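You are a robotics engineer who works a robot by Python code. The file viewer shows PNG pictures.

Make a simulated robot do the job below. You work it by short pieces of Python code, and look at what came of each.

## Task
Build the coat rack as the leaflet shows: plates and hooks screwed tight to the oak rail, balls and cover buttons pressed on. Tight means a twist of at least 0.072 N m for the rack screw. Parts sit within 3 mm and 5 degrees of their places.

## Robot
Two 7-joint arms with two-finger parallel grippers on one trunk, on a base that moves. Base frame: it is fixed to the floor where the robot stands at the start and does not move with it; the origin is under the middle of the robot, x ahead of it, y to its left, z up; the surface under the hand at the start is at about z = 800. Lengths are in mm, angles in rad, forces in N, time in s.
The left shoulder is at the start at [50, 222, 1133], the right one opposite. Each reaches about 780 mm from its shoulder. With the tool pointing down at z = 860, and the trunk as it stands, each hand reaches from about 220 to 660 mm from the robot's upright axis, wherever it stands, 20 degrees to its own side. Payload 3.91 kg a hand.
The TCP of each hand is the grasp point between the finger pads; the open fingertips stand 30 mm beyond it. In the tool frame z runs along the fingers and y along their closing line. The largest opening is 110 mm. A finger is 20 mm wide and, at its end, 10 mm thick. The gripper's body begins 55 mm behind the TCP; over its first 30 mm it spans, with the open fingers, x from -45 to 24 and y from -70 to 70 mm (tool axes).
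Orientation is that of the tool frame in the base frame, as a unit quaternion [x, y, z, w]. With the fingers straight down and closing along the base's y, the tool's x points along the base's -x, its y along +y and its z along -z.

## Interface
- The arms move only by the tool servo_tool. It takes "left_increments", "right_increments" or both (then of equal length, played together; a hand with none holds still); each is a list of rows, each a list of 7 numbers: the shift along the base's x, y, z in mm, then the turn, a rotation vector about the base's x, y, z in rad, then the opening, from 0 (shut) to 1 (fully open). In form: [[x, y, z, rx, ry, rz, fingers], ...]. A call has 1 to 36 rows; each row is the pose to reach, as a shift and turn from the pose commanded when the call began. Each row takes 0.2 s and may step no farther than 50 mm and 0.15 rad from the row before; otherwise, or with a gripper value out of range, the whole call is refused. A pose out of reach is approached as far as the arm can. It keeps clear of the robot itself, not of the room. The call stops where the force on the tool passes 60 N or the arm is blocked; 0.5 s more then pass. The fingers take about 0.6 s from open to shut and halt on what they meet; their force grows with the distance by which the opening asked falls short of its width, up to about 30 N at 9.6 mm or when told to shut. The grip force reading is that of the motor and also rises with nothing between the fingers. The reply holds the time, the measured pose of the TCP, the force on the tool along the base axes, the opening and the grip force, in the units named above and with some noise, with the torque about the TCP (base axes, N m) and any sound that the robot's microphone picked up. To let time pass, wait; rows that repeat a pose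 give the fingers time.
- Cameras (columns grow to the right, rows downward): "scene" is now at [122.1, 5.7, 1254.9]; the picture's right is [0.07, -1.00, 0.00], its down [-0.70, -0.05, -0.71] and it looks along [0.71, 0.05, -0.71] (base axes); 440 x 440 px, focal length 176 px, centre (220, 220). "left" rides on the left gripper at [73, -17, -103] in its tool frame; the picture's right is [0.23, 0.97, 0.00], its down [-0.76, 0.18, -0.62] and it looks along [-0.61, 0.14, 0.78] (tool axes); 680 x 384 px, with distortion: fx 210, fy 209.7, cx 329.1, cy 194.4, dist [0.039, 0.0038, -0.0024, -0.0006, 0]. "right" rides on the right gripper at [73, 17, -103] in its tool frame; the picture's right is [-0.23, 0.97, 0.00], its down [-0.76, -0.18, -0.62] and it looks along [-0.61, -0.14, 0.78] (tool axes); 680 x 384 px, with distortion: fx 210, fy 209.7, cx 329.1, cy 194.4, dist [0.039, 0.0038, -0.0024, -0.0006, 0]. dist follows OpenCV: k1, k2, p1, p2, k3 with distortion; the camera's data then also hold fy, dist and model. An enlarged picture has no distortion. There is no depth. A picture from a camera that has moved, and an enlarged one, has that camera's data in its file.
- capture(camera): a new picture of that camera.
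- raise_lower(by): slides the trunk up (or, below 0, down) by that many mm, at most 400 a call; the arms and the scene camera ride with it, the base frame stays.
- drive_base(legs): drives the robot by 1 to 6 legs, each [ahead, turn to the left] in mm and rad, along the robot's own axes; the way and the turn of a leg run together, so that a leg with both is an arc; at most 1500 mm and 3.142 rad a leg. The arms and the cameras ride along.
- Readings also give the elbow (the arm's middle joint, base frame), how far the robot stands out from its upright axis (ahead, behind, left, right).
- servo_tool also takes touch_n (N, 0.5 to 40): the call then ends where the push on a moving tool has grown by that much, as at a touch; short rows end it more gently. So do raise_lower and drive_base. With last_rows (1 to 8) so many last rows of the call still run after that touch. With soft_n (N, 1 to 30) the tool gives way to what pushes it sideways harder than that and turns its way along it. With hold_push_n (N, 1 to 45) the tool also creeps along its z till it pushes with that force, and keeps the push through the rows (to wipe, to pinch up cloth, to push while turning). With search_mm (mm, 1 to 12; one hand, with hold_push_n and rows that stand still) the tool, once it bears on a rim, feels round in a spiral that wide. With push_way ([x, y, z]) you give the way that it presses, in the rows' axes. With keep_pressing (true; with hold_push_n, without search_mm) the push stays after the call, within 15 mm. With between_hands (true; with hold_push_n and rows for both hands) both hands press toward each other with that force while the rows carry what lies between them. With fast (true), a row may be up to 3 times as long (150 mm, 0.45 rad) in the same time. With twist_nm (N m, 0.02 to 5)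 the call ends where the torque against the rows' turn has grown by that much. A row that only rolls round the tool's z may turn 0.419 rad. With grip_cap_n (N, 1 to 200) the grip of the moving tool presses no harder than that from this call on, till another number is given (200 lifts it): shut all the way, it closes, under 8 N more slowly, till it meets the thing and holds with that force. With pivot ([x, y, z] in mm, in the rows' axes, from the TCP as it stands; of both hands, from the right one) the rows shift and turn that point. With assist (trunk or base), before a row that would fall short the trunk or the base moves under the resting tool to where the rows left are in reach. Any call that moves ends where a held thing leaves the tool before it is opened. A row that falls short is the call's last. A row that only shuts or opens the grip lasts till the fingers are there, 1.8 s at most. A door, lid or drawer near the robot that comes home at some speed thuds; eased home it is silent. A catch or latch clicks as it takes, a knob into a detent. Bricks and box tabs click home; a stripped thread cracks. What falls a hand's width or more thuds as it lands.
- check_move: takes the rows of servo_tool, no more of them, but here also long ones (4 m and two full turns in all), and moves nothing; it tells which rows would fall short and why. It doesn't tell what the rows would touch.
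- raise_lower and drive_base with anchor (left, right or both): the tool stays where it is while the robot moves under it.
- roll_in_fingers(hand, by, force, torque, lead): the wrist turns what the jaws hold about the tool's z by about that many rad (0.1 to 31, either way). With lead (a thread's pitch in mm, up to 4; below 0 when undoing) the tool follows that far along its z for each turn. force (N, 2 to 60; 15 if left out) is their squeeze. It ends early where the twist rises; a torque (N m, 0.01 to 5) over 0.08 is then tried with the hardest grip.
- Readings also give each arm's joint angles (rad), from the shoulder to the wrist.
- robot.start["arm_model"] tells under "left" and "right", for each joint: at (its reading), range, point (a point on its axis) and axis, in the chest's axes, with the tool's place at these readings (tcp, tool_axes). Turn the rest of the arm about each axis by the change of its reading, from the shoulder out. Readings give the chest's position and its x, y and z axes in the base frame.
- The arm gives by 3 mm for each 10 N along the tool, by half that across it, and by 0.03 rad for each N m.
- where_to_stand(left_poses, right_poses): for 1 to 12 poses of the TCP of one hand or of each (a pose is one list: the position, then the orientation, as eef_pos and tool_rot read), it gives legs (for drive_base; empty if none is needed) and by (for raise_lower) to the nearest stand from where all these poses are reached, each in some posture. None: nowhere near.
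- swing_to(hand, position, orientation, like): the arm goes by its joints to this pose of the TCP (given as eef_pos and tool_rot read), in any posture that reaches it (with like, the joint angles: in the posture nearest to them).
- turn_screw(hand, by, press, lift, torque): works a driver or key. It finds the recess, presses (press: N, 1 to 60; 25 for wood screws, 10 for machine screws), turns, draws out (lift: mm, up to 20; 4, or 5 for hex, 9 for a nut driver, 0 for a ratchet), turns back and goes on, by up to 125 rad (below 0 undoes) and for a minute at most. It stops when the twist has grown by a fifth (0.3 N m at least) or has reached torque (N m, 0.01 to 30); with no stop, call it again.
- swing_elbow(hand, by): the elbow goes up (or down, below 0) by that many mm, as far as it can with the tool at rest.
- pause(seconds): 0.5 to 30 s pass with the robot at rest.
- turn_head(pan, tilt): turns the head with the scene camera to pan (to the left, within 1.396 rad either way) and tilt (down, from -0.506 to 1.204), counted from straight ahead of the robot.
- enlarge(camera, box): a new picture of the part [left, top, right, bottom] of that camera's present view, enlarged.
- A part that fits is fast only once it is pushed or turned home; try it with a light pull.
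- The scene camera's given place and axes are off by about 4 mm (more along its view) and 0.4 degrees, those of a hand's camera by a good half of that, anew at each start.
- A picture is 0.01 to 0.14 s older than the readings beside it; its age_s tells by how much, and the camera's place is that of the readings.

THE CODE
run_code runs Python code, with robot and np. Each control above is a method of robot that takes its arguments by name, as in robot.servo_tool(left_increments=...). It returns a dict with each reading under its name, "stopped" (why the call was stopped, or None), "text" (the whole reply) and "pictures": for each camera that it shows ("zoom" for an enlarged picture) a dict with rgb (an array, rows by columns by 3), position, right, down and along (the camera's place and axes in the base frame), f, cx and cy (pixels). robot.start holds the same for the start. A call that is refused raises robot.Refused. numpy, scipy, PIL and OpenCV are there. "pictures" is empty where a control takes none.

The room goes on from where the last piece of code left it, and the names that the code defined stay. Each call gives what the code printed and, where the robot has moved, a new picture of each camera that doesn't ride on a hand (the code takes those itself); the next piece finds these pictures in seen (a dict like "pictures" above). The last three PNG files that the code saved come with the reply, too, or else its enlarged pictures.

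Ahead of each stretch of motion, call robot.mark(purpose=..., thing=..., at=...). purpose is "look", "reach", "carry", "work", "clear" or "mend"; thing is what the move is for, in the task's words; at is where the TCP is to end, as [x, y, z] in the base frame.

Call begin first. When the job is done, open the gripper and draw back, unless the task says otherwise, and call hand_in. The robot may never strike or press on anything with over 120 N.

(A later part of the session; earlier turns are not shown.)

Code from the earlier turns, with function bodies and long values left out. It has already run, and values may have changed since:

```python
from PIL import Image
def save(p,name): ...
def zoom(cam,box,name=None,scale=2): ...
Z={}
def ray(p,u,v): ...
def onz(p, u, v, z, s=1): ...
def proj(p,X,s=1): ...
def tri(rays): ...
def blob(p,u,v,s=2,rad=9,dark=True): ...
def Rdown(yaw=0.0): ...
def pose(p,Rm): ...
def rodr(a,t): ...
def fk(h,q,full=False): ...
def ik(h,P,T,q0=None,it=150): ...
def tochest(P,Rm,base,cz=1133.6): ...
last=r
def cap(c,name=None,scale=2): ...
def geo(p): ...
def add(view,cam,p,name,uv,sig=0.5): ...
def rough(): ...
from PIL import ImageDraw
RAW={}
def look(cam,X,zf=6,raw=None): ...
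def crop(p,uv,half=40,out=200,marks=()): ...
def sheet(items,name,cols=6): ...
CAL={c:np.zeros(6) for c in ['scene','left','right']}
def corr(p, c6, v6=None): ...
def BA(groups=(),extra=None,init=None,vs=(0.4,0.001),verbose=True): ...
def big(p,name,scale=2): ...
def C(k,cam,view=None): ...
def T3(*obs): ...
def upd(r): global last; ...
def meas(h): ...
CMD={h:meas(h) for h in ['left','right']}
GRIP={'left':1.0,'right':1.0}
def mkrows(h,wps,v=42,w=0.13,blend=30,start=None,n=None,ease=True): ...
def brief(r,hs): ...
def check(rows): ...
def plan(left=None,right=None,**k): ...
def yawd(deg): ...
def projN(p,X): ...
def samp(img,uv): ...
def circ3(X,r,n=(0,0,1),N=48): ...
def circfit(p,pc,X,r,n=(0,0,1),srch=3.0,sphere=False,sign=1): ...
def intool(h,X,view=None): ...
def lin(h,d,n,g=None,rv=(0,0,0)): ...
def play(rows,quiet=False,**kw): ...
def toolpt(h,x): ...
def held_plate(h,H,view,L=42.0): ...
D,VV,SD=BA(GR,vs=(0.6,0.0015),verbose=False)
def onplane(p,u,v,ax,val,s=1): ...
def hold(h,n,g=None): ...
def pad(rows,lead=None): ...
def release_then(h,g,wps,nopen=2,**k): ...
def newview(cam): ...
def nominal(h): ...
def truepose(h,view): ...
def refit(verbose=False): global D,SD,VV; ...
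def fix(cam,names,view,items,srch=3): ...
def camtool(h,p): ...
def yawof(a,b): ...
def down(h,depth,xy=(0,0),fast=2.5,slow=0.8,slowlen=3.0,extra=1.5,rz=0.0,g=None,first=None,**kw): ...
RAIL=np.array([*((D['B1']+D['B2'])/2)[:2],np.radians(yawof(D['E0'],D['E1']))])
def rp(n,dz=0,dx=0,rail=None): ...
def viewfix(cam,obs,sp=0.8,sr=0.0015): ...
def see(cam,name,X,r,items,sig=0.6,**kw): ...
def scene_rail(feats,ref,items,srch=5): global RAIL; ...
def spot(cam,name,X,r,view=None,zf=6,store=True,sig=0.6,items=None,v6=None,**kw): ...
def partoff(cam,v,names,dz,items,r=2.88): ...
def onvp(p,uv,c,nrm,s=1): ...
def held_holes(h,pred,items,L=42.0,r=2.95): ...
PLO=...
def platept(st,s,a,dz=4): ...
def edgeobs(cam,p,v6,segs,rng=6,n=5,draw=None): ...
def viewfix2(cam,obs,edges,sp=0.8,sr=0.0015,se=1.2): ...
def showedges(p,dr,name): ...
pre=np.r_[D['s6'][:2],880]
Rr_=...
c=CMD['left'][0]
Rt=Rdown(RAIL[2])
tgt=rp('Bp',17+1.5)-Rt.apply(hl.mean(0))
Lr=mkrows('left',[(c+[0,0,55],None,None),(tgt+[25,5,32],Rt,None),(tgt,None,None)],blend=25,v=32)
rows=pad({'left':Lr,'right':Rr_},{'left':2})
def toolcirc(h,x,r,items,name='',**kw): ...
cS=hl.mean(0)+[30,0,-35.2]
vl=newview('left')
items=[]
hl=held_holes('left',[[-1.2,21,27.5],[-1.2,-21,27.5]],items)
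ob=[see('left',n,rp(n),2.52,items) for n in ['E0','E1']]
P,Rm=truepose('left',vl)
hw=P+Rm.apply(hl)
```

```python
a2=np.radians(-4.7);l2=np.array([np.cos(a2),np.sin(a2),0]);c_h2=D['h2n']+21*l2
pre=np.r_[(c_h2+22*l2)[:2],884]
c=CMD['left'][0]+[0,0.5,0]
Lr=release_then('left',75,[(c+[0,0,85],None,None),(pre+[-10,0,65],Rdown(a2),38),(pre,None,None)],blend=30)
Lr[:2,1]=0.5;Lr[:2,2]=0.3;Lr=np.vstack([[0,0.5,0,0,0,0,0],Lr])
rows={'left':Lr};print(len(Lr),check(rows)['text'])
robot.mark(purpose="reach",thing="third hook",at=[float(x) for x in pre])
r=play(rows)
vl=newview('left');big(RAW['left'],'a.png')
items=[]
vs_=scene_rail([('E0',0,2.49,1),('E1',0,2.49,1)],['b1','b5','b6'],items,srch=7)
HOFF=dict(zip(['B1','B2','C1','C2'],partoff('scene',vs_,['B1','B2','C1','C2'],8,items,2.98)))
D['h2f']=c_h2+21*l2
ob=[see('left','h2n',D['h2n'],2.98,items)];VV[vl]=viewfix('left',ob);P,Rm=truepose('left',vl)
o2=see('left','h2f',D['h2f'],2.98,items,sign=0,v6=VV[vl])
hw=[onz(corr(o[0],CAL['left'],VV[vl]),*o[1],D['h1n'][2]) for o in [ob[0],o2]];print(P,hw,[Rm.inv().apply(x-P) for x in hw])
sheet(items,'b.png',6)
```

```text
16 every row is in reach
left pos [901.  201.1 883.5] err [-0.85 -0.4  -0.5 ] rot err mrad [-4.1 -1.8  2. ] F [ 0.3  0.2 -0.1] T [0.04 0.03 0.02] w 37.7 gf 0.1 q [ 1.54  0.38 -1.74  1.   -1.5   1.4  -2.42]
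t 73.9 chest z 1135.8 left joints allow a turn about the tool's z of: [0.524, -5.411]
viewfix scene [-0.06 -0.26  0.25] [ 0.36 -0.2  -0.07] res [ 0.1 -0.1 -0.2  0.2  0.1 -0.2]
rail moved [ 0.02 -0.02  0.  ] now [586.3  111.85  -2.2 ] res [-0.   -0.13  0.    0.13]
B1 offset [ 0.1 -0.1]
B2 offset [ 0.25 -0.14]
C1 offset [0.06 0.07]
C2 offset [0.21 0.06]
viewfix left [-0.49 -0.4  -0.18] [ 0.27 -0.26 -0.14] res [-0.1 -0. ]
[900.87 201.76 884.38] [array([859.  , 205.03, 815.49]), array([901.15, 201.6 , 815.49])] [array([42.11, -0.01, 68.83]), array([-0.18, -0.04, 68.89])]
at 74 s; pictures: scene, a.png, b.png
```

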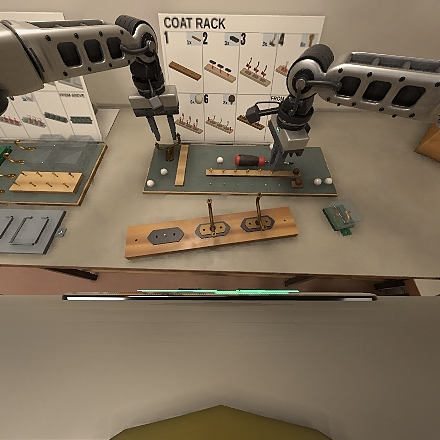

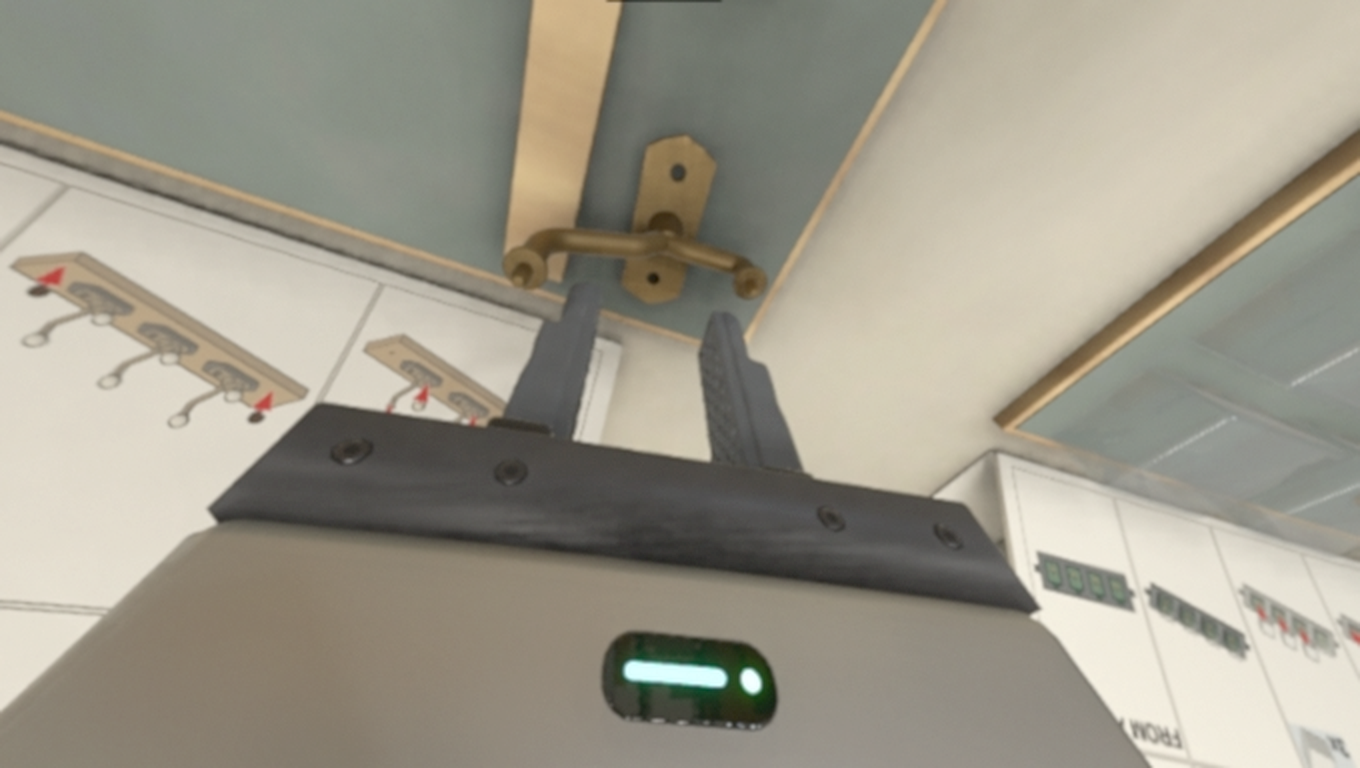

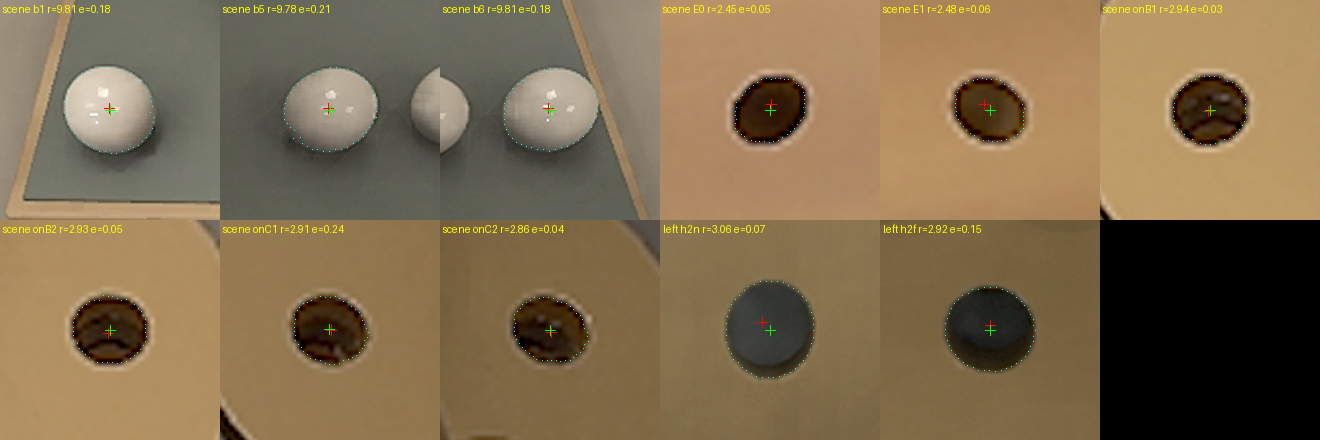

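```python
dl=Rm.apply([0.6,0,0]);dl[2]=-41.0
fr=[0.1,0.28,0.48,0.66,0.8,0.9,0.96,1.0,1.0]
Lr=np.array([np.r_[dl[:2]*min(1,f*3),dl[2]*f,0,0,0,34/110] for f in fr]);Lr=np.vstack([Lr,np.r_[Lr[-1,:6],0]])
robot.mark(purpose="reach",thing="third hook",at=[float(x) for x in P+dl])
r=play({'left':Lr})
vl=newview('left');items=[]
hl=held_holes('left',[[41.5,0,27.3],[-0.5,0,27.3]],items);print('left held',hl)
if 24<last['left_gripper_width']<27 and 25.5<hl[0,2]<28.5:
    c=CMD['left'][0];Rt=Rdown(RAIL[2]+np.pi/2);tgt=rp('Ap',17+1.5)-Rt.apply(hl.mean(0))
    Lr=mkrows('left',[(c+[0,0,55],None,None),(tgt+[35,0,36],Rt,None),(tgt,None,None)],blend=28,v=36)
    rows={'left':Lr};print(len(Lr),check(rows)['text'])
    robot.mark(purpose="carry",thing="third hook",at=[float(x) for x in tgt])
    r=play(rows)
    vl=newview('left');big(RAW['left'],'a.png')
sheet(items,'b.png')
```

```text
left pos [900.1 201.6 843.3] err [-1.15  0.05  0.3 ] rot err mrad [-4.1 -1.8  2. ] F [ 0.5 -0.6  0.8] T [-0.03  0.    0.  ] w 25.5 gf 30.0 q [ 1.46  0.35 -1.76  0.94 -1.52  1.33 -2.44]
t 76.2 chest z 1135.8 left joints allow a turn about the tool's z of: [0.524, -5.411]
left held [[42.5  -0.33 25.78]
 [ 0.5  -0.19 25.78]]
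17 every row is in reach
left pos [589.2 247.7 861.7] err [-2.08 -0.56 -2.19] rot err mrad [-4.3 -1.3  4.4] F [ 0.  -1.2 -0.6] T [0.   0.   0.01] w 25.6 gf 30.0 q [ 1.55  0.84 -1.93  2.45 -1.87  1.34  0.22]
t 80.0 chest z 1131.1 left joints allow a turn about the tool's z of: [3.316, -2.793]
at 80 s; pictures: scene, a.png, b.png
```

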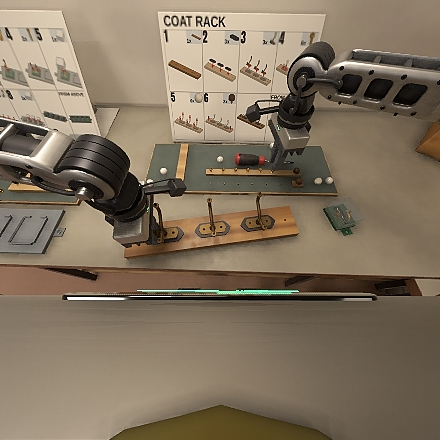

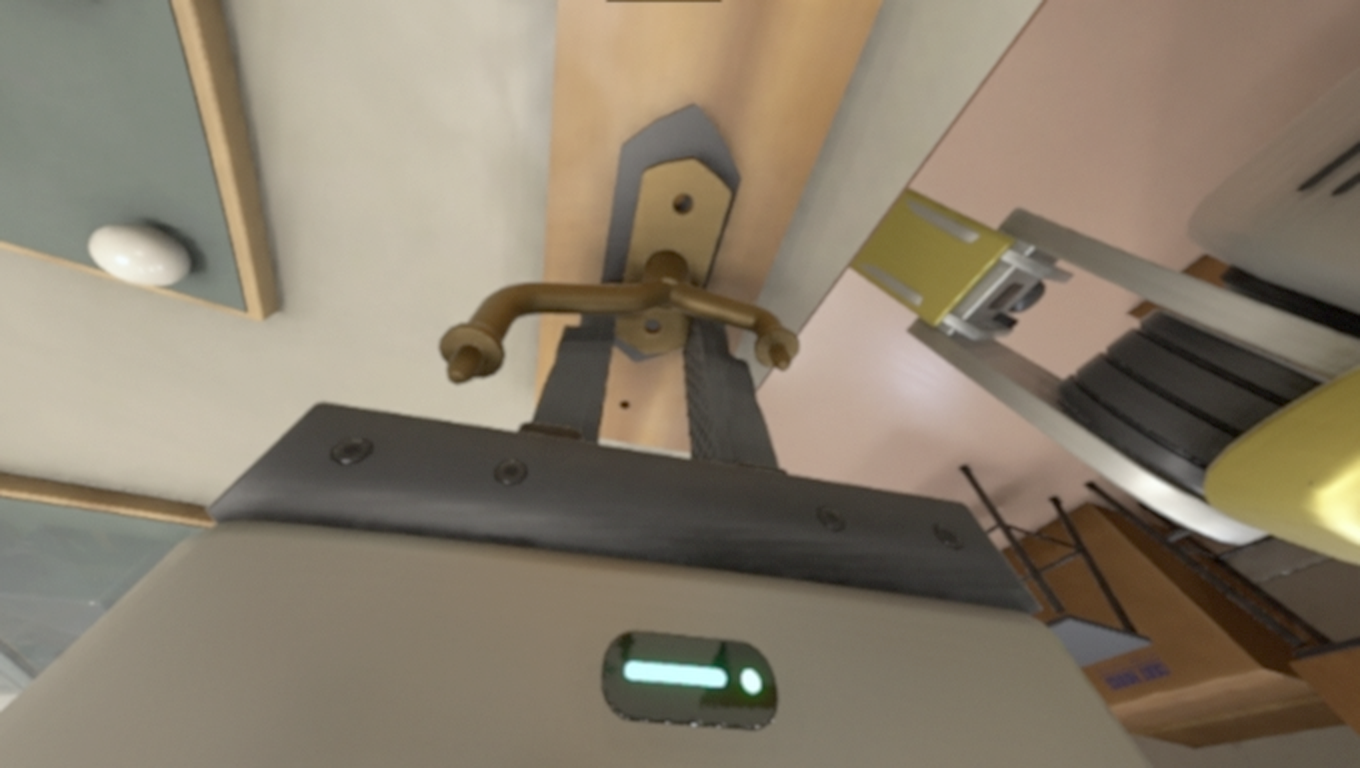

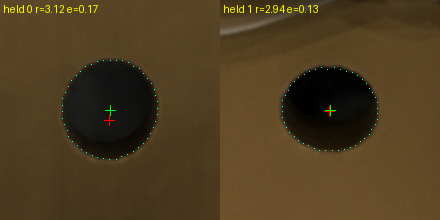

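```python
items=[]
hl=held_holes('left',[[42.0,0,26.5],[0,0,26.5]],items);print('left held',hl)
for z in [25.8,27.5]:
    cc=np.array([21,0,z])
    print(z,toolcirc('left',cc+[0,30,-35.2],6.0,items,'S',sign=0,srch=2),toolcirc('left',cc+[0,-40.1,-61.2],6.0,items,'T',sign=0,srch=2))
ob=[see('left','E0',rp('E0'),2.52,items),see('left','b1',D['b1'],9.9,items,zf=3,sphere=True,sign=-1,sig=1.5)];v6=viewfix('left',ob)
p=look('left',rp(92,4),4.0,raw=corr(RAW['left'],CAL['left'],v6));dr=[]
segs=[(platept('A',*PLO[i]),platept('A',*PLO[j])) for i,j in [(5,6),(6,7)]]+[(platept('A',-29.8,18.8),platept('A',0,18.8))]
ed=edgeobs('left',p,v6,segs,rng=6,draw=dr);v7=viewfix2('left',ob,ed);showedges(p,dr,'b.png')
for vv in [v6,v7]:
    VV[vl]=vv;P,Rm=truepose('left',vl);hw=P+Rm.apply(hl);print(P,'delta',rp('Ap')-hw.mean(0),yawof(hw[1],hw[0]),RAIL[2]*57.3)
sheet(items,'a.png',4)
```

```text
left held [[42.45 -0.35 25.9 ]
 [ 0.45 -0.14 25.9 ]]
25.8 (array([21.15, 29.92, -9.4 ]), np.float64(5.958376784318322)) (array([ 21.14, -40.6 , -35.4 ]), np.float64(5.97867811963714))
27.5 (array([20.19, 30.72, -7.7 ]), np.float64(6.02436363760974)) (array([ 19.89, -41.21, -33.7 ]), np.float64(6.076948563096774))
viewfix left [-1.04  0.01  0.44] [ 0.07 -0.33 -0.55] res [-0.1 -0.1  0.1  0.6]
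viewfix left [-0.85  0.11  1.2 ] [ 0.28 -1.82 -0.39] res [ 0.2 -0.4 -1.5  0.1 -0.8 -0.4  0.   0.5  0.9 -0.1 -0.1 -0.1 -0.1 -3.2  0.2  0.3  0.3  0.4  0.2]
[589.39 247.38 861.49] delta [  1.8    0.99 -16.1 ] -1.8498668985793842 -2.199087221556373
[589.29 247.89 860.93] delta [  1.9    0.48 -15.54] -1.9100025845659576 -2.199087221556373
at 80 s; pictures: b.png, a.png
```

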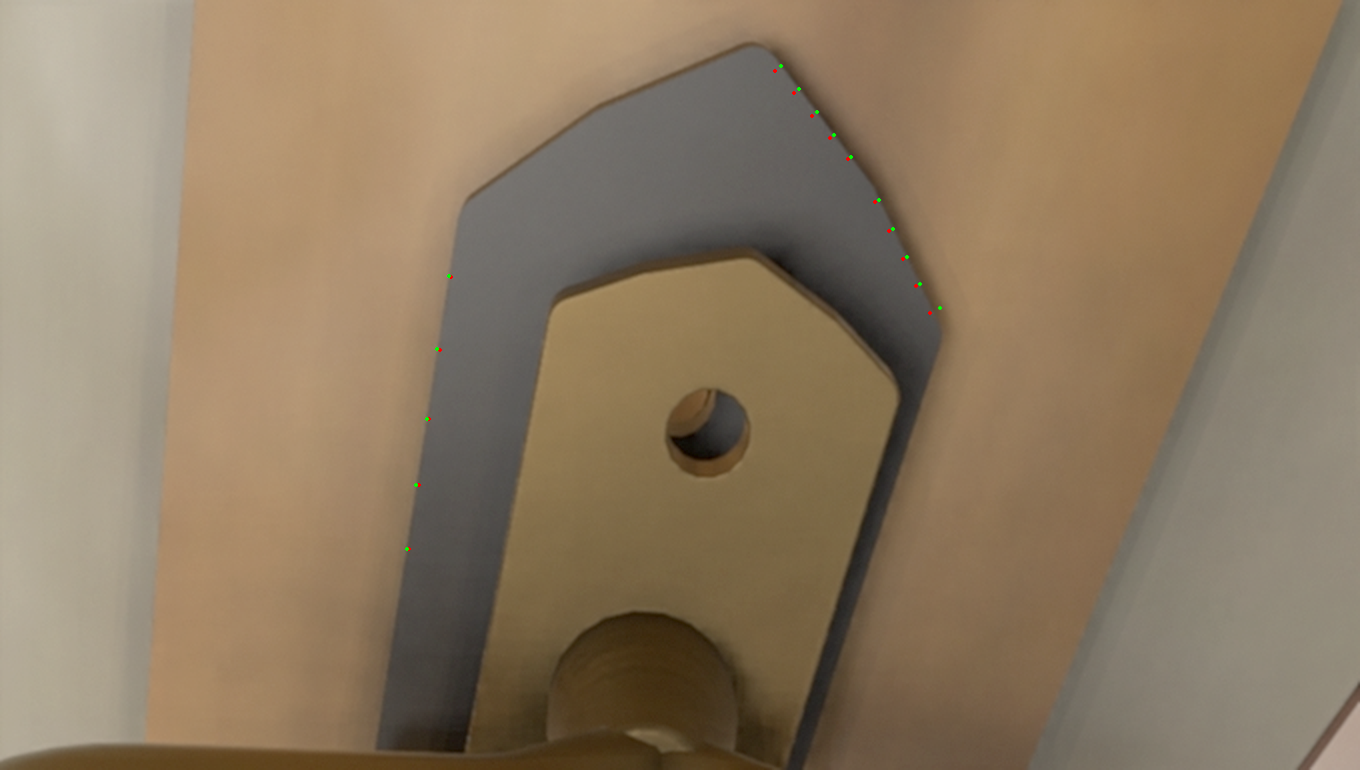

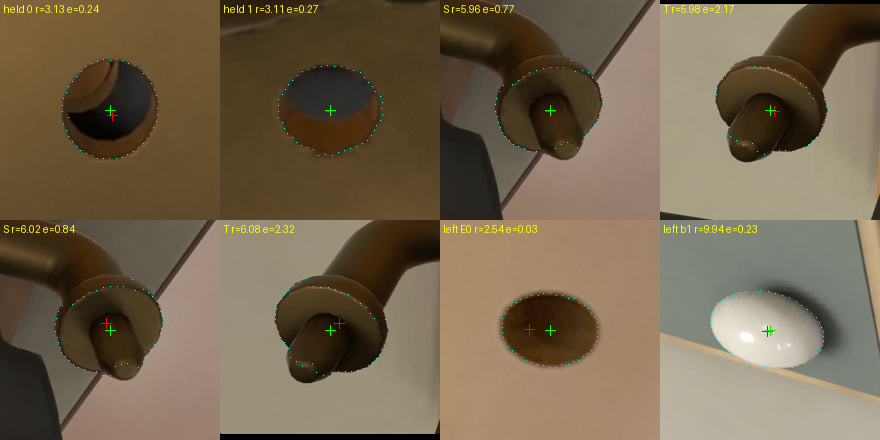

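```python
robot.mark(purpose="carry",thing="third hook",at=[591.2,248.3,854.2])
r=down('left',7.0,xy=(1.8,0.6),first=[0.3,1.2,2.4],fast=1.3,slowlen=1.6,extra=-0.1,rz=-0.005,touch_n=4)
vl=newview('left');items=[]
hl=held_holes('left',[[42.4,0,25.9],[0.4,0,25.9]],items);print('left held',hl)
ob=[see('left','E0',rp('E0'),2.52,items),see('left','b1',D['b1'],9.9,items,zf=3,sphere=True,sign=-1,sig=1.5)];v6=viewfix('left',ob)
p=look('left',rp(100,4),4.0,raw=corr(RAW['left'],CAL['left'],v6));dr=[]
ed=edgeobs('left',p,v6,segs,rng=6,draw=dr);v7=viewfix2('left',ob,ed);showedges(p,dr,'b.png')
for vv in [v6,v7]:
    VV[vl]=vv;P,Rm=truepose('left',vl);hw=P+Rm.apply(hl);print(P,'delta',rp('Ap')-hw.mean(0),yawof(hw[1],hw[0]),RAIL[2]*57.3)
sheet(items,'a.png',4)
```

```text
left pos [591.2 247.2 856.6] err [-1.88 -1.66 -0.29] rot err mrad [-8.5 -2.6  3.8] F [-1.1 -0.2 -0.9] T [0.01 0.   0.  ] w 25.6 gf 30.2 q [ 1.57  0.84 -1.96  2.44 -1.88  1.32  0.21]
t 82.0 chest z 1130.3 left joints allow a turn about the tool's z of: [3.316, -2.793]
went down 5.1 of 7.0
left held [[42.44 -0.3  25.92]
 [ 0.44 -0.17 25.92]]
viewfix left [-0.19 -0.56  0.6 ] [ 0.47  0.15 -0.7 ] res [-0.  -0.3  0.1  0.7]
viewfix left [-0.03 -0.47  1.25] [ 0.66 -1.12 -0.54] res [ 0.3 -0.5 -1.4  0.3  0.1  0.7 -0.4 -0.2 -0.2  0.  -3.3  0.3  0.4  0.2  0.2  0.3]
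[591.69 248.04 855.93] delta [ -0.43   0.31 -10.53] -2.0668182599976443 -2.199087221556373
[591.6  248.49 855.46] delta [ -0.35  -0.14 -10.06] -2.119005985791145 -2.199087221556373
at 82 s; pictures: scene, b.png, a.png
```

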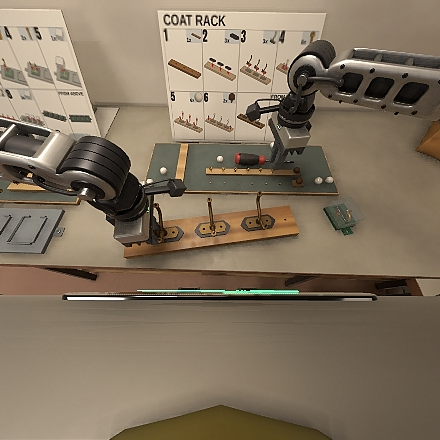

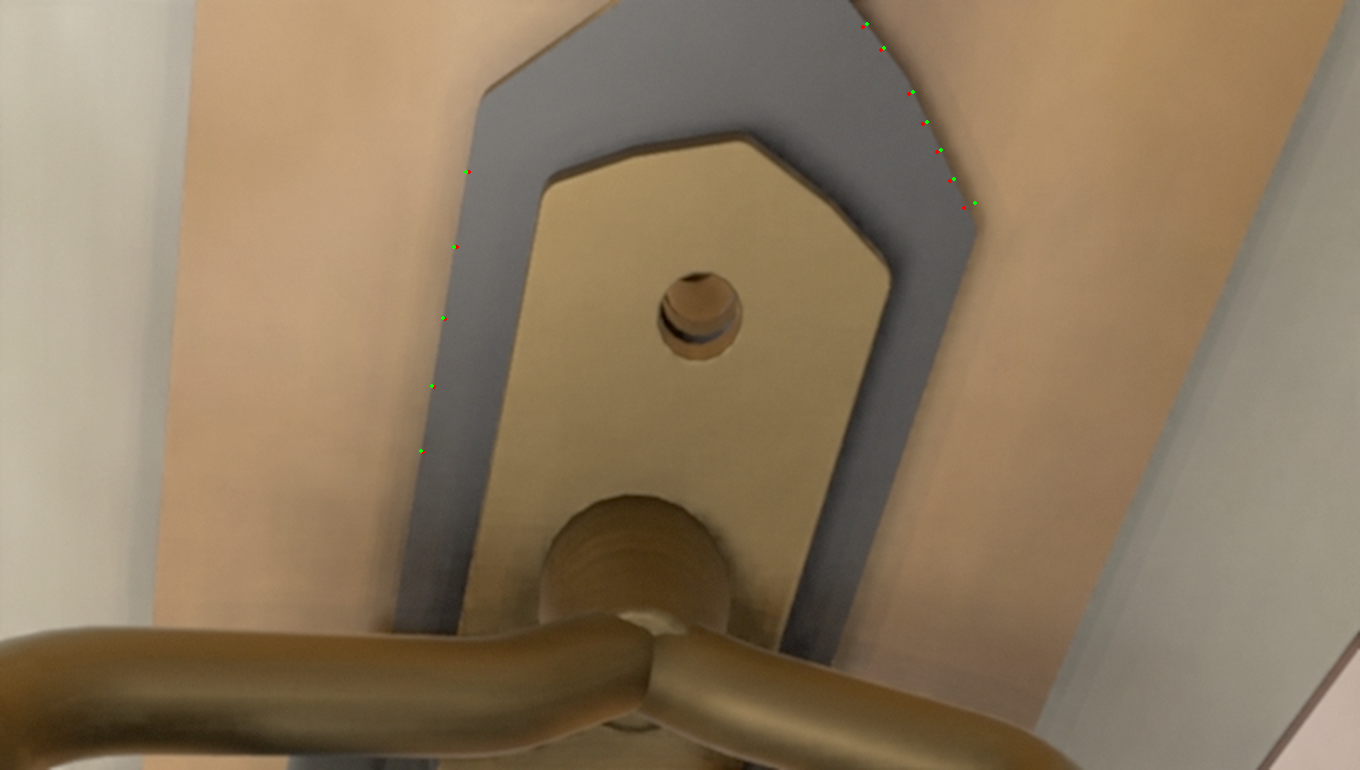

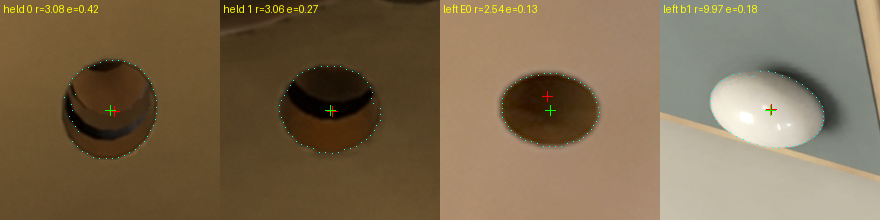

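```python
vr=newview('right');items=[]
ob=[see('right','E1',rp('E1'),2.52,items),see('right','b4',D['b4'],9.9,items,zf=4,sphere=True,sign=-1),see('right','C1',rp('C1',8)+HOFF['C1'],2.98,items),see('right','C2',rp('C2',8)+HOFF['C2'],2.98,items)]
VV[vr]=viewfix('right',ob);sheet(items,'c.png')
ims=[]
for n in ['s6','s5','s4']:
    p=look('right',D[n]-[0,0,4],6,raw=corr(RAW['right'],CAL['right'],VV[vr]));pc=corr(p,CAL['right'],VV[vr]);Z['R'+n]=p
    uv=projN(pc,D[n]-[0,0,4])[0];hf=80;im=crop(p,uv,hf,560);d=ImageDraw.Draw(im)
    for X,r_,col in [(D[n],3.5,'red'),(D[n]-[0,0,2],4.75,'lime'),(D[n]-[0,0,4.5],4.75,'cyan'),(np.r_[D[n][:2],820.3],2.4,'blue')]:
        for q in projN(pc,circ3(X,r_,N=24)):x,y=(q-uv+hf)*280/hf;d.ellipse([x-1,y-1,x+1,y+1],fill=col)
    ims.append((im,n))
sheet(ims,'a.png',3)
newview('scene');p=look('scene',D['s2']-[0,0,5],16);big(p,'b.png');Z['ss']=p
```

```text
viewfix right [0.15 0.4  1.14] [ 0.62  0.63 -0.3 ] res [ 0.1 -0.6 -0.   0.1 -0.3  0.1  0.4  0.3]
at 82 s; pictures: c.png, a.png, b.png
```

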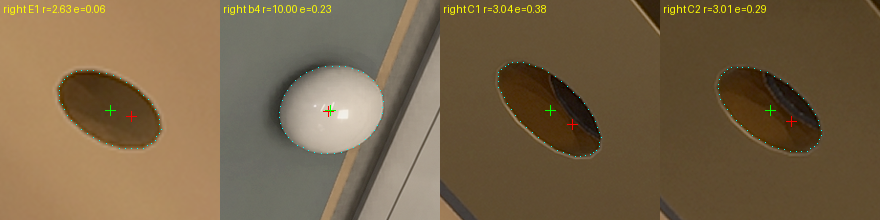

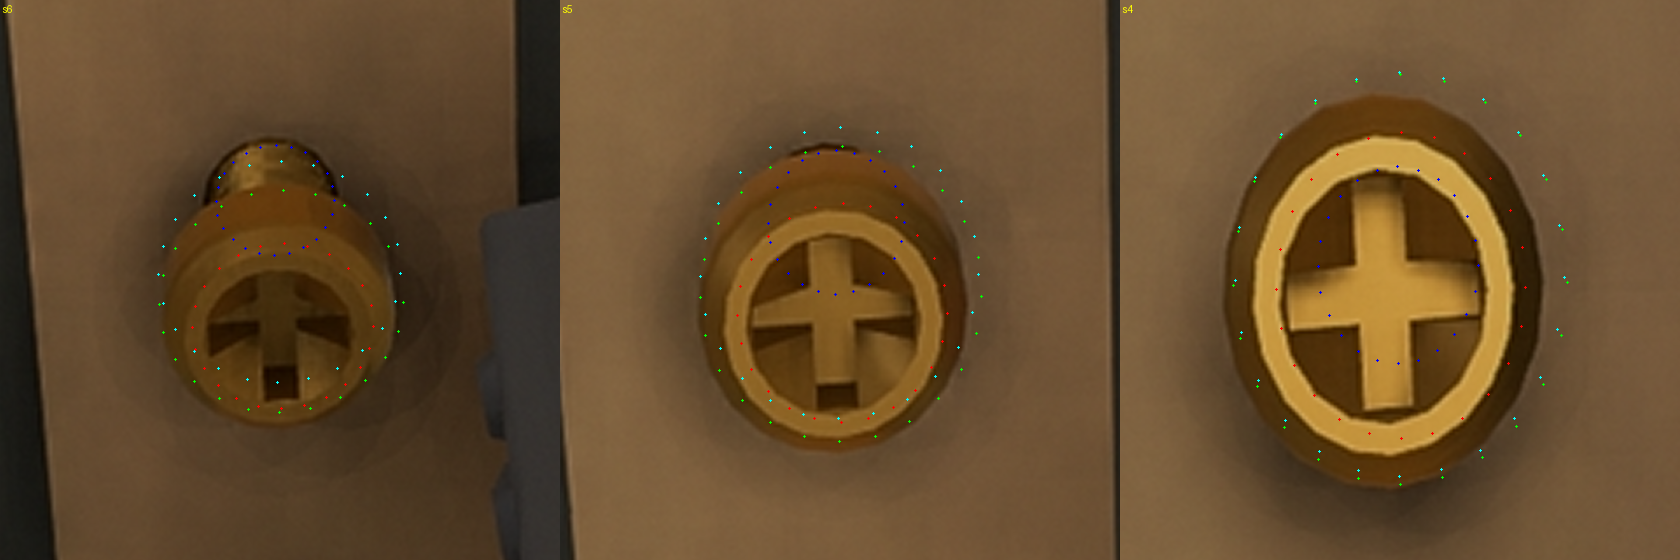

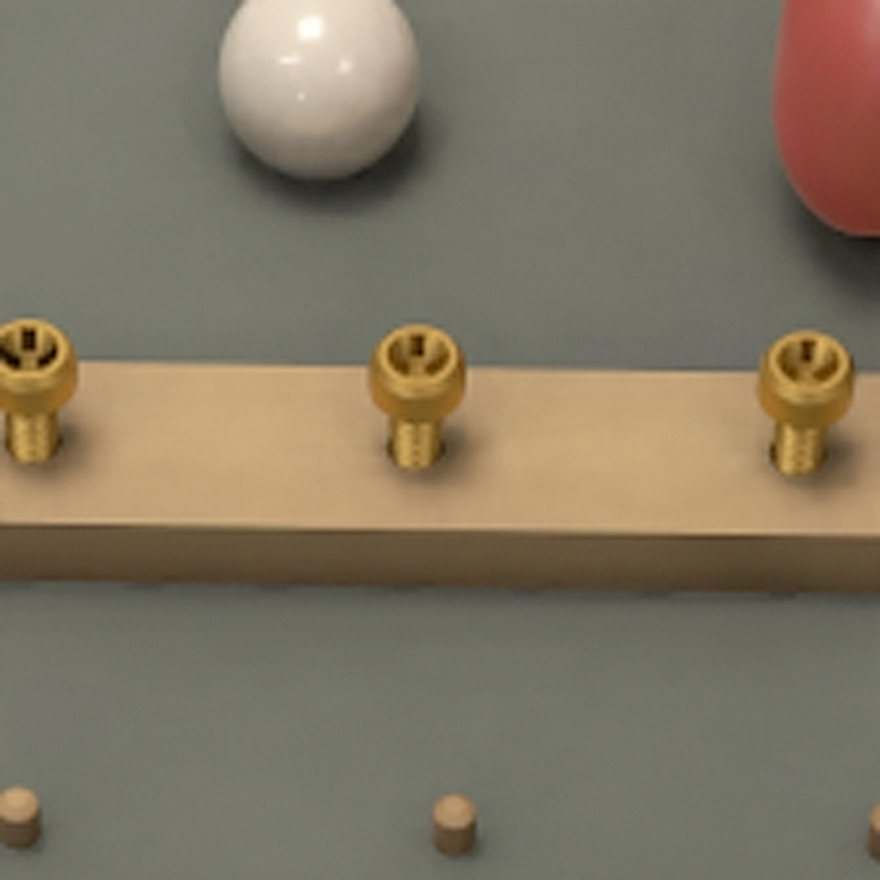

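```python
SZ=832.1
def screw_top(cam,X,items,v6,name='s'):
    o=see(cam,name,X,2.9,items,sign=1,srch=1.5,v6=v6)
    return onz(corr(o[0],CAL[cam],v6),*o[1],X[2])
items=[]
for n in ['s6','s5','s4']:
    X=screw_top('right',np.r_[D[n][:2],SZ],items,VV[vr],n);print(n,X,X-D[n]);D[n]=X
sheet(items,'c.png')
P,Rm=truepose('right',vr);print(P,Rm.inv().apply(D['s6']-P))
dl=D['s6']-Rm.apply([2.5,0,23.9])-P;print(dl)
def grab_rows(dl,g,rz=0.0,fr=(0.15,0.4,0.65,0.83,0.94,1.0,1.0),close=0.0):
    rw=np.array([np.r_[dl[:2]*min(1,f*2.5),dl[2]*f,0,0,rz*min(1,f*2.5),g/110] for f in fr])
    return np.vstack([rw,np.r_[rw[-1,:6],close]])
Rr_=grab_rows(dl,17)
Lr=np.array([[-0.3,0,-0.8,0,0,0,0],[-0.3,0,-1.4,0,0,0,0],[-0.3,0,-1.4,0,0,0,0]]+[[-0.3,0,-1.4,0,0,0,34/110]]*2)
c=CMD['left'][0];g0=GRIP['left'];GRIP['left']=34/110
Lr=np.vstack([Lr,mkrows('left',[(c+[0,12,20],None,None),(c+[5,14,60],None,26)],blend=15,v=28)]);GRIP['left']=g0
rows=pad({'left':Lr,'right':Rr_});print(len(Lr),len(Rr_))
# the right fingers close in the last row, so that the left hand is not held up
k=len(rows['right'])-len(Rr_);rows['right']=np.vstack([hold('right',k),Rr_]) if k else Rr_
robot.mark(purpose="reach",thing="first screw",at=[float(x) for x in P+dl])
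r=play(rows)
vr=newview('right');Z['g']=look('right',toolpt('right',[2.5,0,28]),6);big(Z['g'],'a.png')
vl=newview('left');big(RAW['left'],'b.png')
```

```text
s6 [737.69 -90.64 832.1 ] [-0.16  0.14  0.78]
s5 [744.79 -55.53 832.1 ] [-0.33 -0.04  0.78]
s4 [751.91 -20.3  832.1 ] [-0.53 -0.06  0.78]
[736.72 -89.61 877.94] [-1.07  0.76 45.85]
[  0.74  -3.56 -21.95]
9 8
left pos [597.3 262.7 915.5] err [-0.78 -0.16 -1.39] rot err mrad [-3.  -8.4  1. ] F [-0.2 -0.3 -0.4] T [ 0.01  0.   -0.02] w 26.2 gf 0.2 q [ 1.72  0.94 -1.84  2.49 -1.64  1.41  0.12]
right pos [735.7 -92.7 857.1] err [-2.89  1.64 -0.95] rot err mrad [-0.1 -2.8  3.6] F [0.9 0.  0.4] T [ 0.   -0.02 -0.01] w 7.9 gf 29.8 q [ 1.4   0.64 -1.61  1.62 -1.72  1.43 -0.73]
t 84.3 chest z 1130.4 left joints allow a turn about the tool's z of: [3.142, -2.793] | right joints allow a turn about the tool's z of: [3.665, -2.269]
at 84 s; pictures: scene, c.png, a.png, b.png
```

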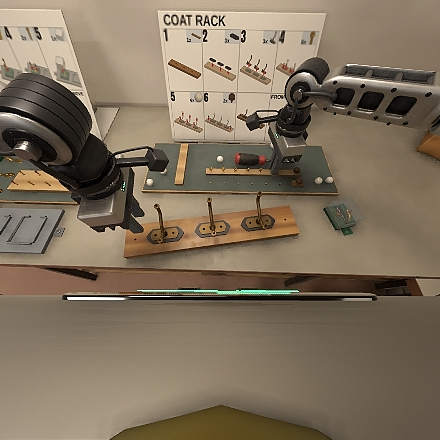

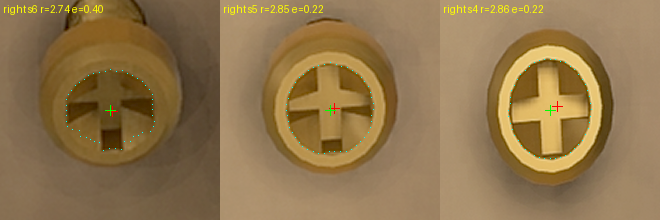

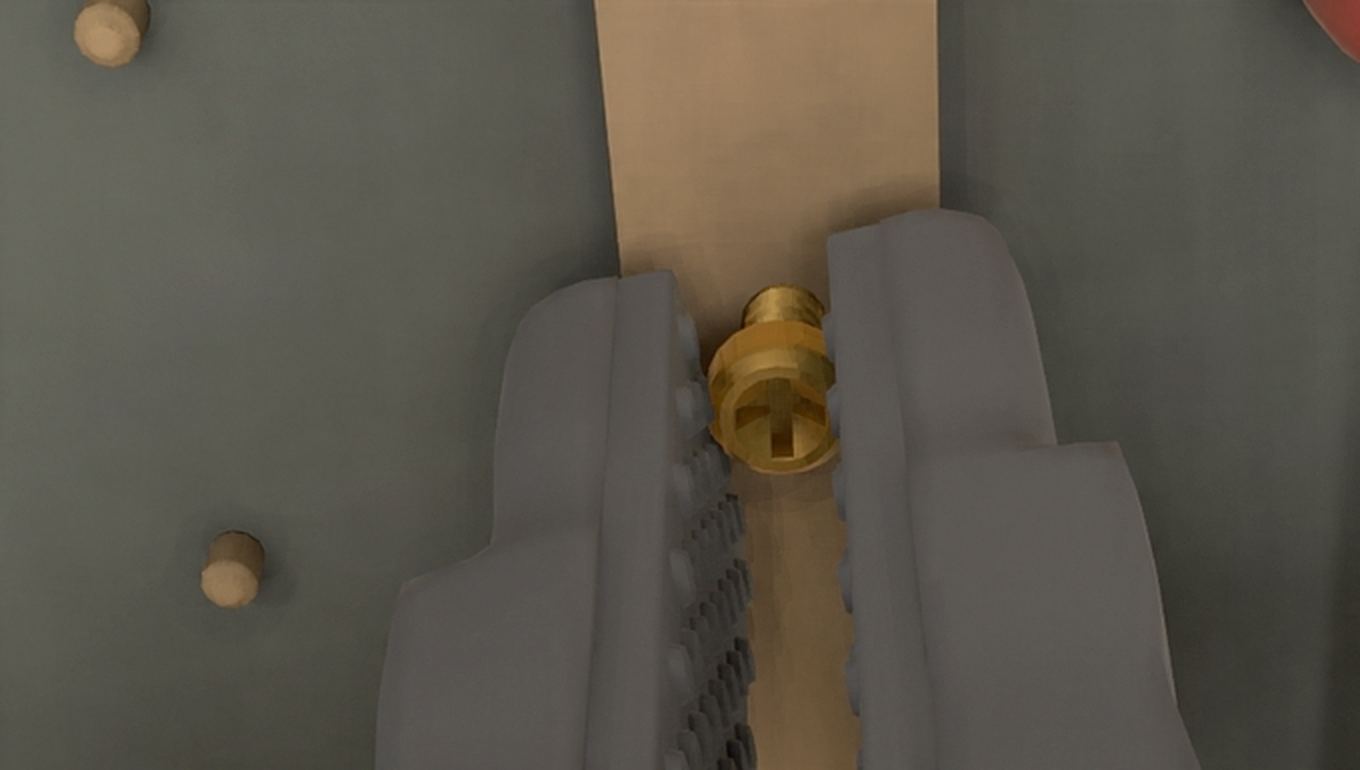

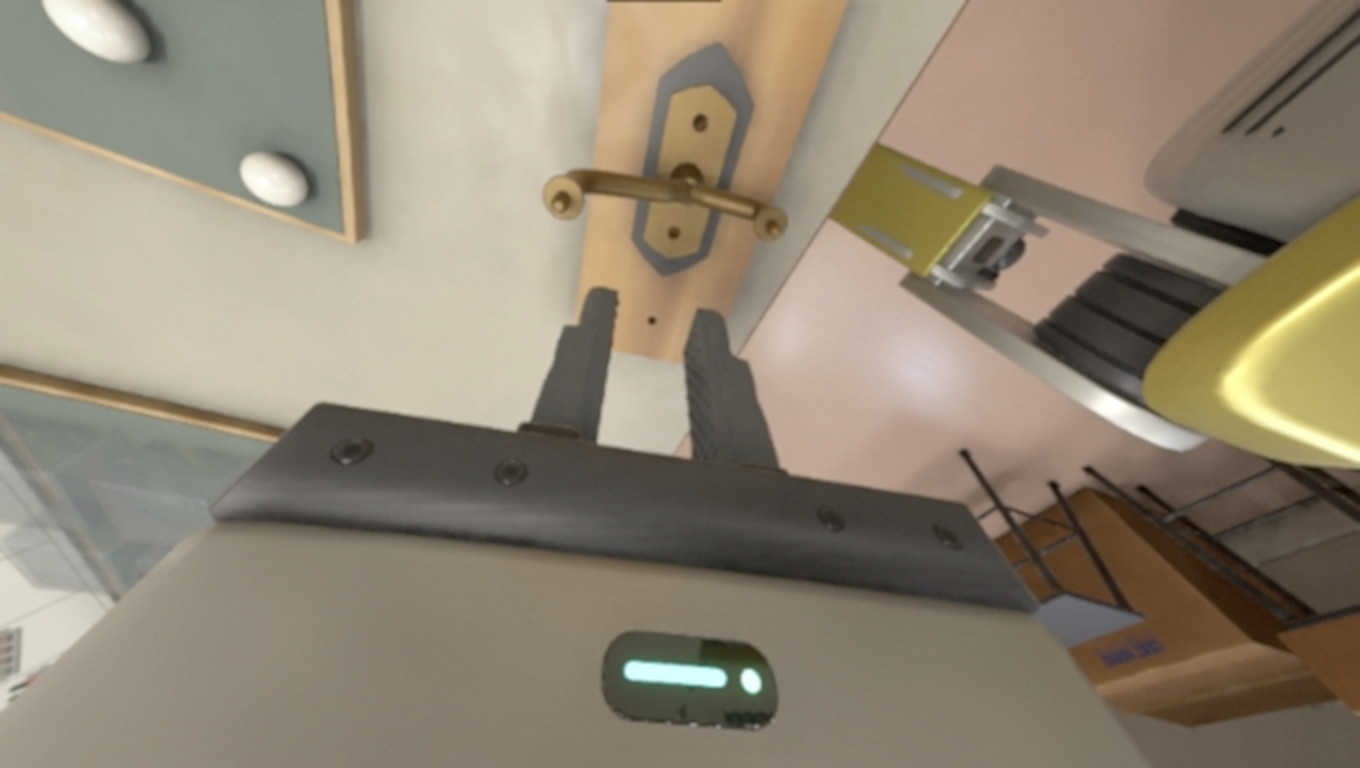

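```python
items=[]
ob=[see('left','E0',rp('E0'),2.52,items),see('left','b1',D['b1'],9.9,items,zf=3,sphere=True,sign=-1,sig=1.5)];VV[vl]=viewfix('left',ob)
HOFF.update(zip(['A1','A2'],partoff('left',vl,['A1','A2'],8,items,2.98)))
sheet(items,'c.png')
c=CMD['right'][0];Rt=Rdown(RAIL[2]-np.pi/2);tgt=rp('C2',8+4.5)-Rt.apply([2.5,0,45])
Rr_=np.vstack([[0,0,4,0,0,0,0],[0,0,12,0,0,0,0]])
w=mkrows('right',[(c+[0,0,40],None,None),(tgt+[20,-22,22],Rt,None),(tgt,None,None)],blend=18,v=32)
Rr_=np.vstack([Rr_,w[w[:,2]>14][:1],w[np.argmax(w[:,2]>14)+1:]])
c=CMD['left'][0];pre=np.r_[D['s1'][:2],878]
Lr=mkrows('left',[(c+[25,0,32],None,None),(pre+[-25,25,55],Rdown(RAIL[2]+np.pi/2),17),(pre,None,None)],blend=30,v=38)
rows=pad({'left':Lr,'right':Rr_},{'left':5});print(Rr_[:,:3].round(0).tolist(),len(Lr),check(rows)['text'])
robot.mark(purpose="carry",thing="first screw",at=[float(x) for x in tgt])
r=play(rows)
vr=newview('right');big(RAW['right'],'b.png');Z['g']=look('right',toolpt('right',[2.5,0,35]),6);big(Z['g'],'a.png')
```

```text
viewfix left [-0.14  0.19  0.57] [-0.22  0.22 -0.46] res [-0.1 -0.1  0.2  0.6]
A1 offset [0.36 0.08]
A2 offset [0.46 0.06]
[[0.0, 0.0, 4.0], [0.0, 0.0, 12.0], [0.0, 0.0, 15.0], [-10.0, 3.0, 39.0], [-36.0, 12.0, 40.0], [-62.0, 21.0, 40.0], [-89.0, 30.0, 41.0], [-115.0, 38.0, 41.0], [-140.0, 50.0, 36.0], [-152.0, 62.0, 25.0], [-158.0, 68.0, 19.0]] 10 every row is in reach
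left pos [773.5  82.2 878.2] err [-0.39 -3.35  0.2 ] rot err mrad [-1.4  1.4 -1.2] F [ 0.4 -0.8 -0.5] T [0.01 0.   0.01] w 17.5 gf 0.0 q [ 1.59  0.24 -1.8   1.41 -1.52  1.35 -0.26]
right pos [580.1 -25.1 875.7] err [-0.89  1.44 -1.41] rot err mrad [ 2.8 -2.9  1.6] F [ 0.1  0.1 -0.1] T [ 0.   -0.01  0.04] w 7.9 gf 29.7 q [ 1.4   0.73 -1.65  2.28 -1.8   1.51 -0.15]
t 87.7 chest z 1130.5 left joints allow a turn about the tool's z of: [2.618, -3.316] | right joints allow a turn about the tool's z of: [3.316, -2.793]
at 88 s; pictures: scene, c.png, b.png, a.png
```

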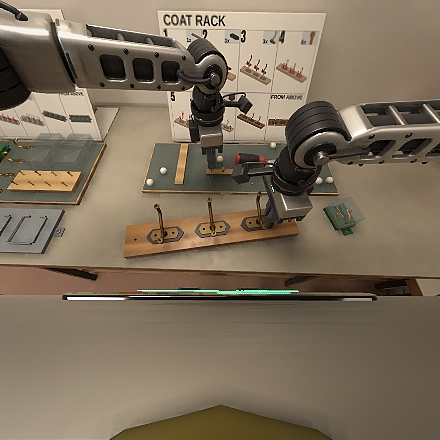

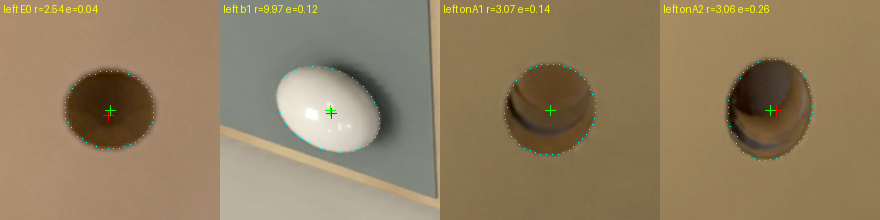

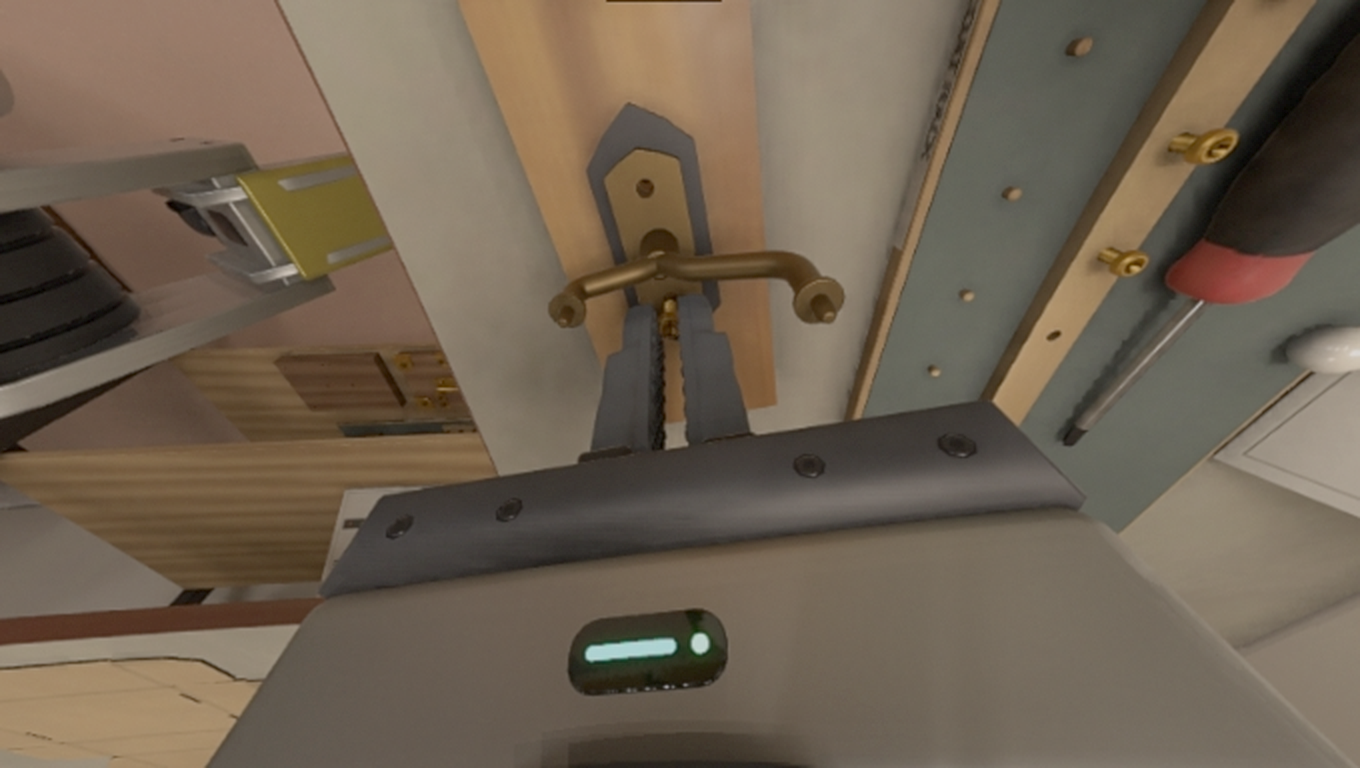

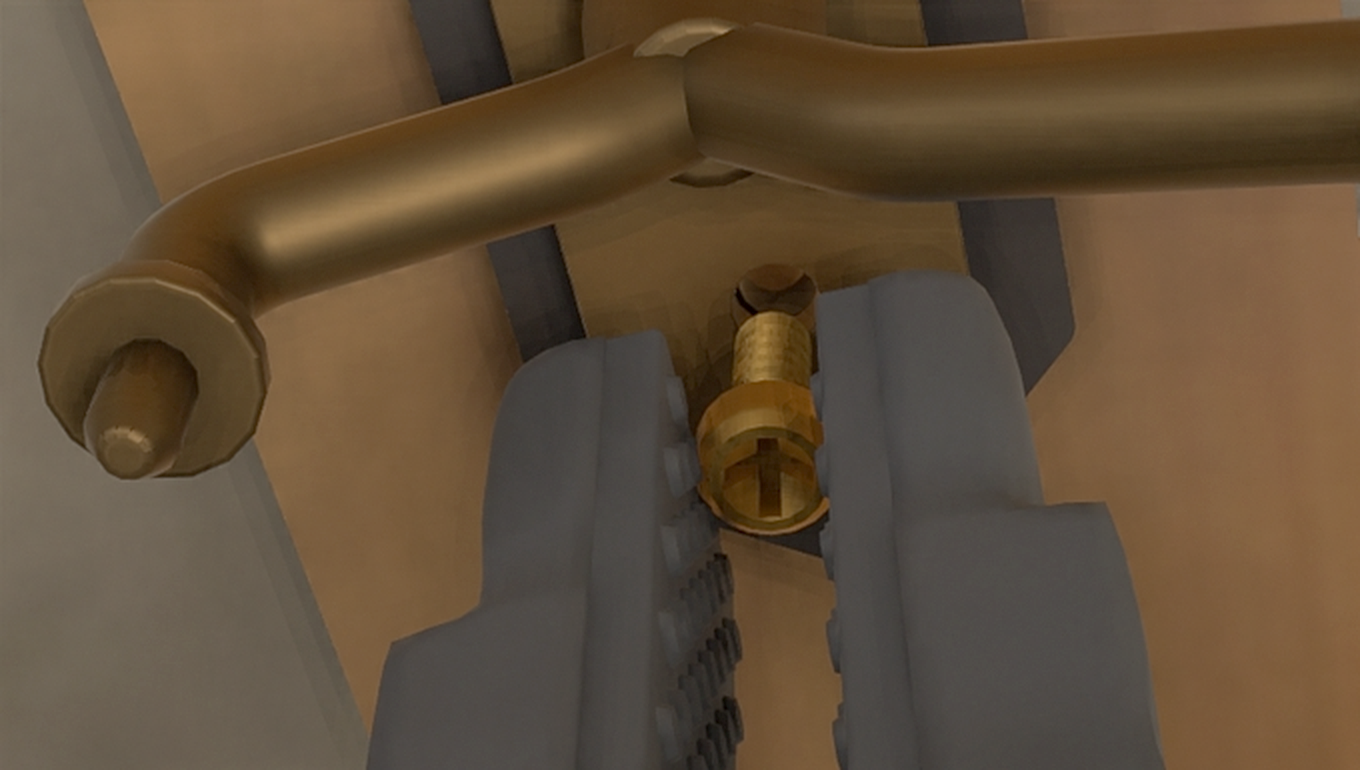

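```python
def held_screw(h,x0,ztop,items):
    X,r_=toolcirc(h,[x0,0,ztop],2.87,items,'recess',sign=1,srch=1.5);return X
def screw_overlay(h,top,L,holes,name,v):
    raw=camtool(h,RAW[h]);p=look(h,top+[0,0,10],6,raw=raw);pt=camtool(h,p);pc=corr(p,CAL[h],VV[v])
    uv=projN(pt,top+[0,0,12])[0];hf=90;im=crop(p,uv,hf,900);a=np.asarray(im).astype(float);im=Image.fromarray((255*(a/255)**0.65).astype(np.uint8));d=ImageDraw.Draw(im)
    def put(Q,col):
        for q in Q:x,y=(q-uv+hf)*450/hf;d.ellipse([x-1.3,y-1.3,x+1.3,y+1.3],fill=col)
    for dz,r_,col in [(0,2.87,'red'),(0,3.7,'red'),(4.5,4.5,'lime'),(L,2.25,'cyan')]:put(projN(pt,circ3(top+[0,0,dz],r_,N=32)),col)
    for X in holes:put(projN(pc,circ3(X,2.98,N=32)),'magenta')
    im.save(name)
items=[]
ob=[see('right','C1',rp('C1',8)+HOFF['C1'],2.98,items),see('right','s5',D['s5'],2.87,items,sig=1.5)]
v6=viewfix('right',ob)
ob.append(see('right','C2',rp('C2',8)+HOFF['C2'],2.98,items,v6=v6,srch=0.7,sig=1.5))
VV[vr]=viewfix('right',ob)
top=held_screw('right',2.5,24.2,items);P,Rm=truepose('right',vr)
print(P,top,'hole in tool',Rm.inv().apply(rp('C2',8)+HOFF['C2']-P),'delta',rp('C2',8)+HOFF['C2']-(P+Rm.apply(top+[0,0,20.5])))
sheet(items,'b.png');screw_overlay('right',top,20.5,[rp('C2',8)+HOFF['C2']],'a.png',vr)
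```

```text
viewfix right [-0.    0.97  0.34] [-0.51  0.29 -0.56] res [-0.   0.2  0.1 -0.2]
viewfix right [0.07 1.03 0.21] [-0.71 -0.17 -0.74] res [ 0.1 -0.2 -0.2 -0.5 -0.2  2. ]
[580.28 -24.97 875.57] [ 2.31  0.12 24.2 ] hole in tool [ 1.    0.81 47.96] delta [ 0.65 -1.33 -3.26]
at 88 s; pictures: b.png, a.png
```

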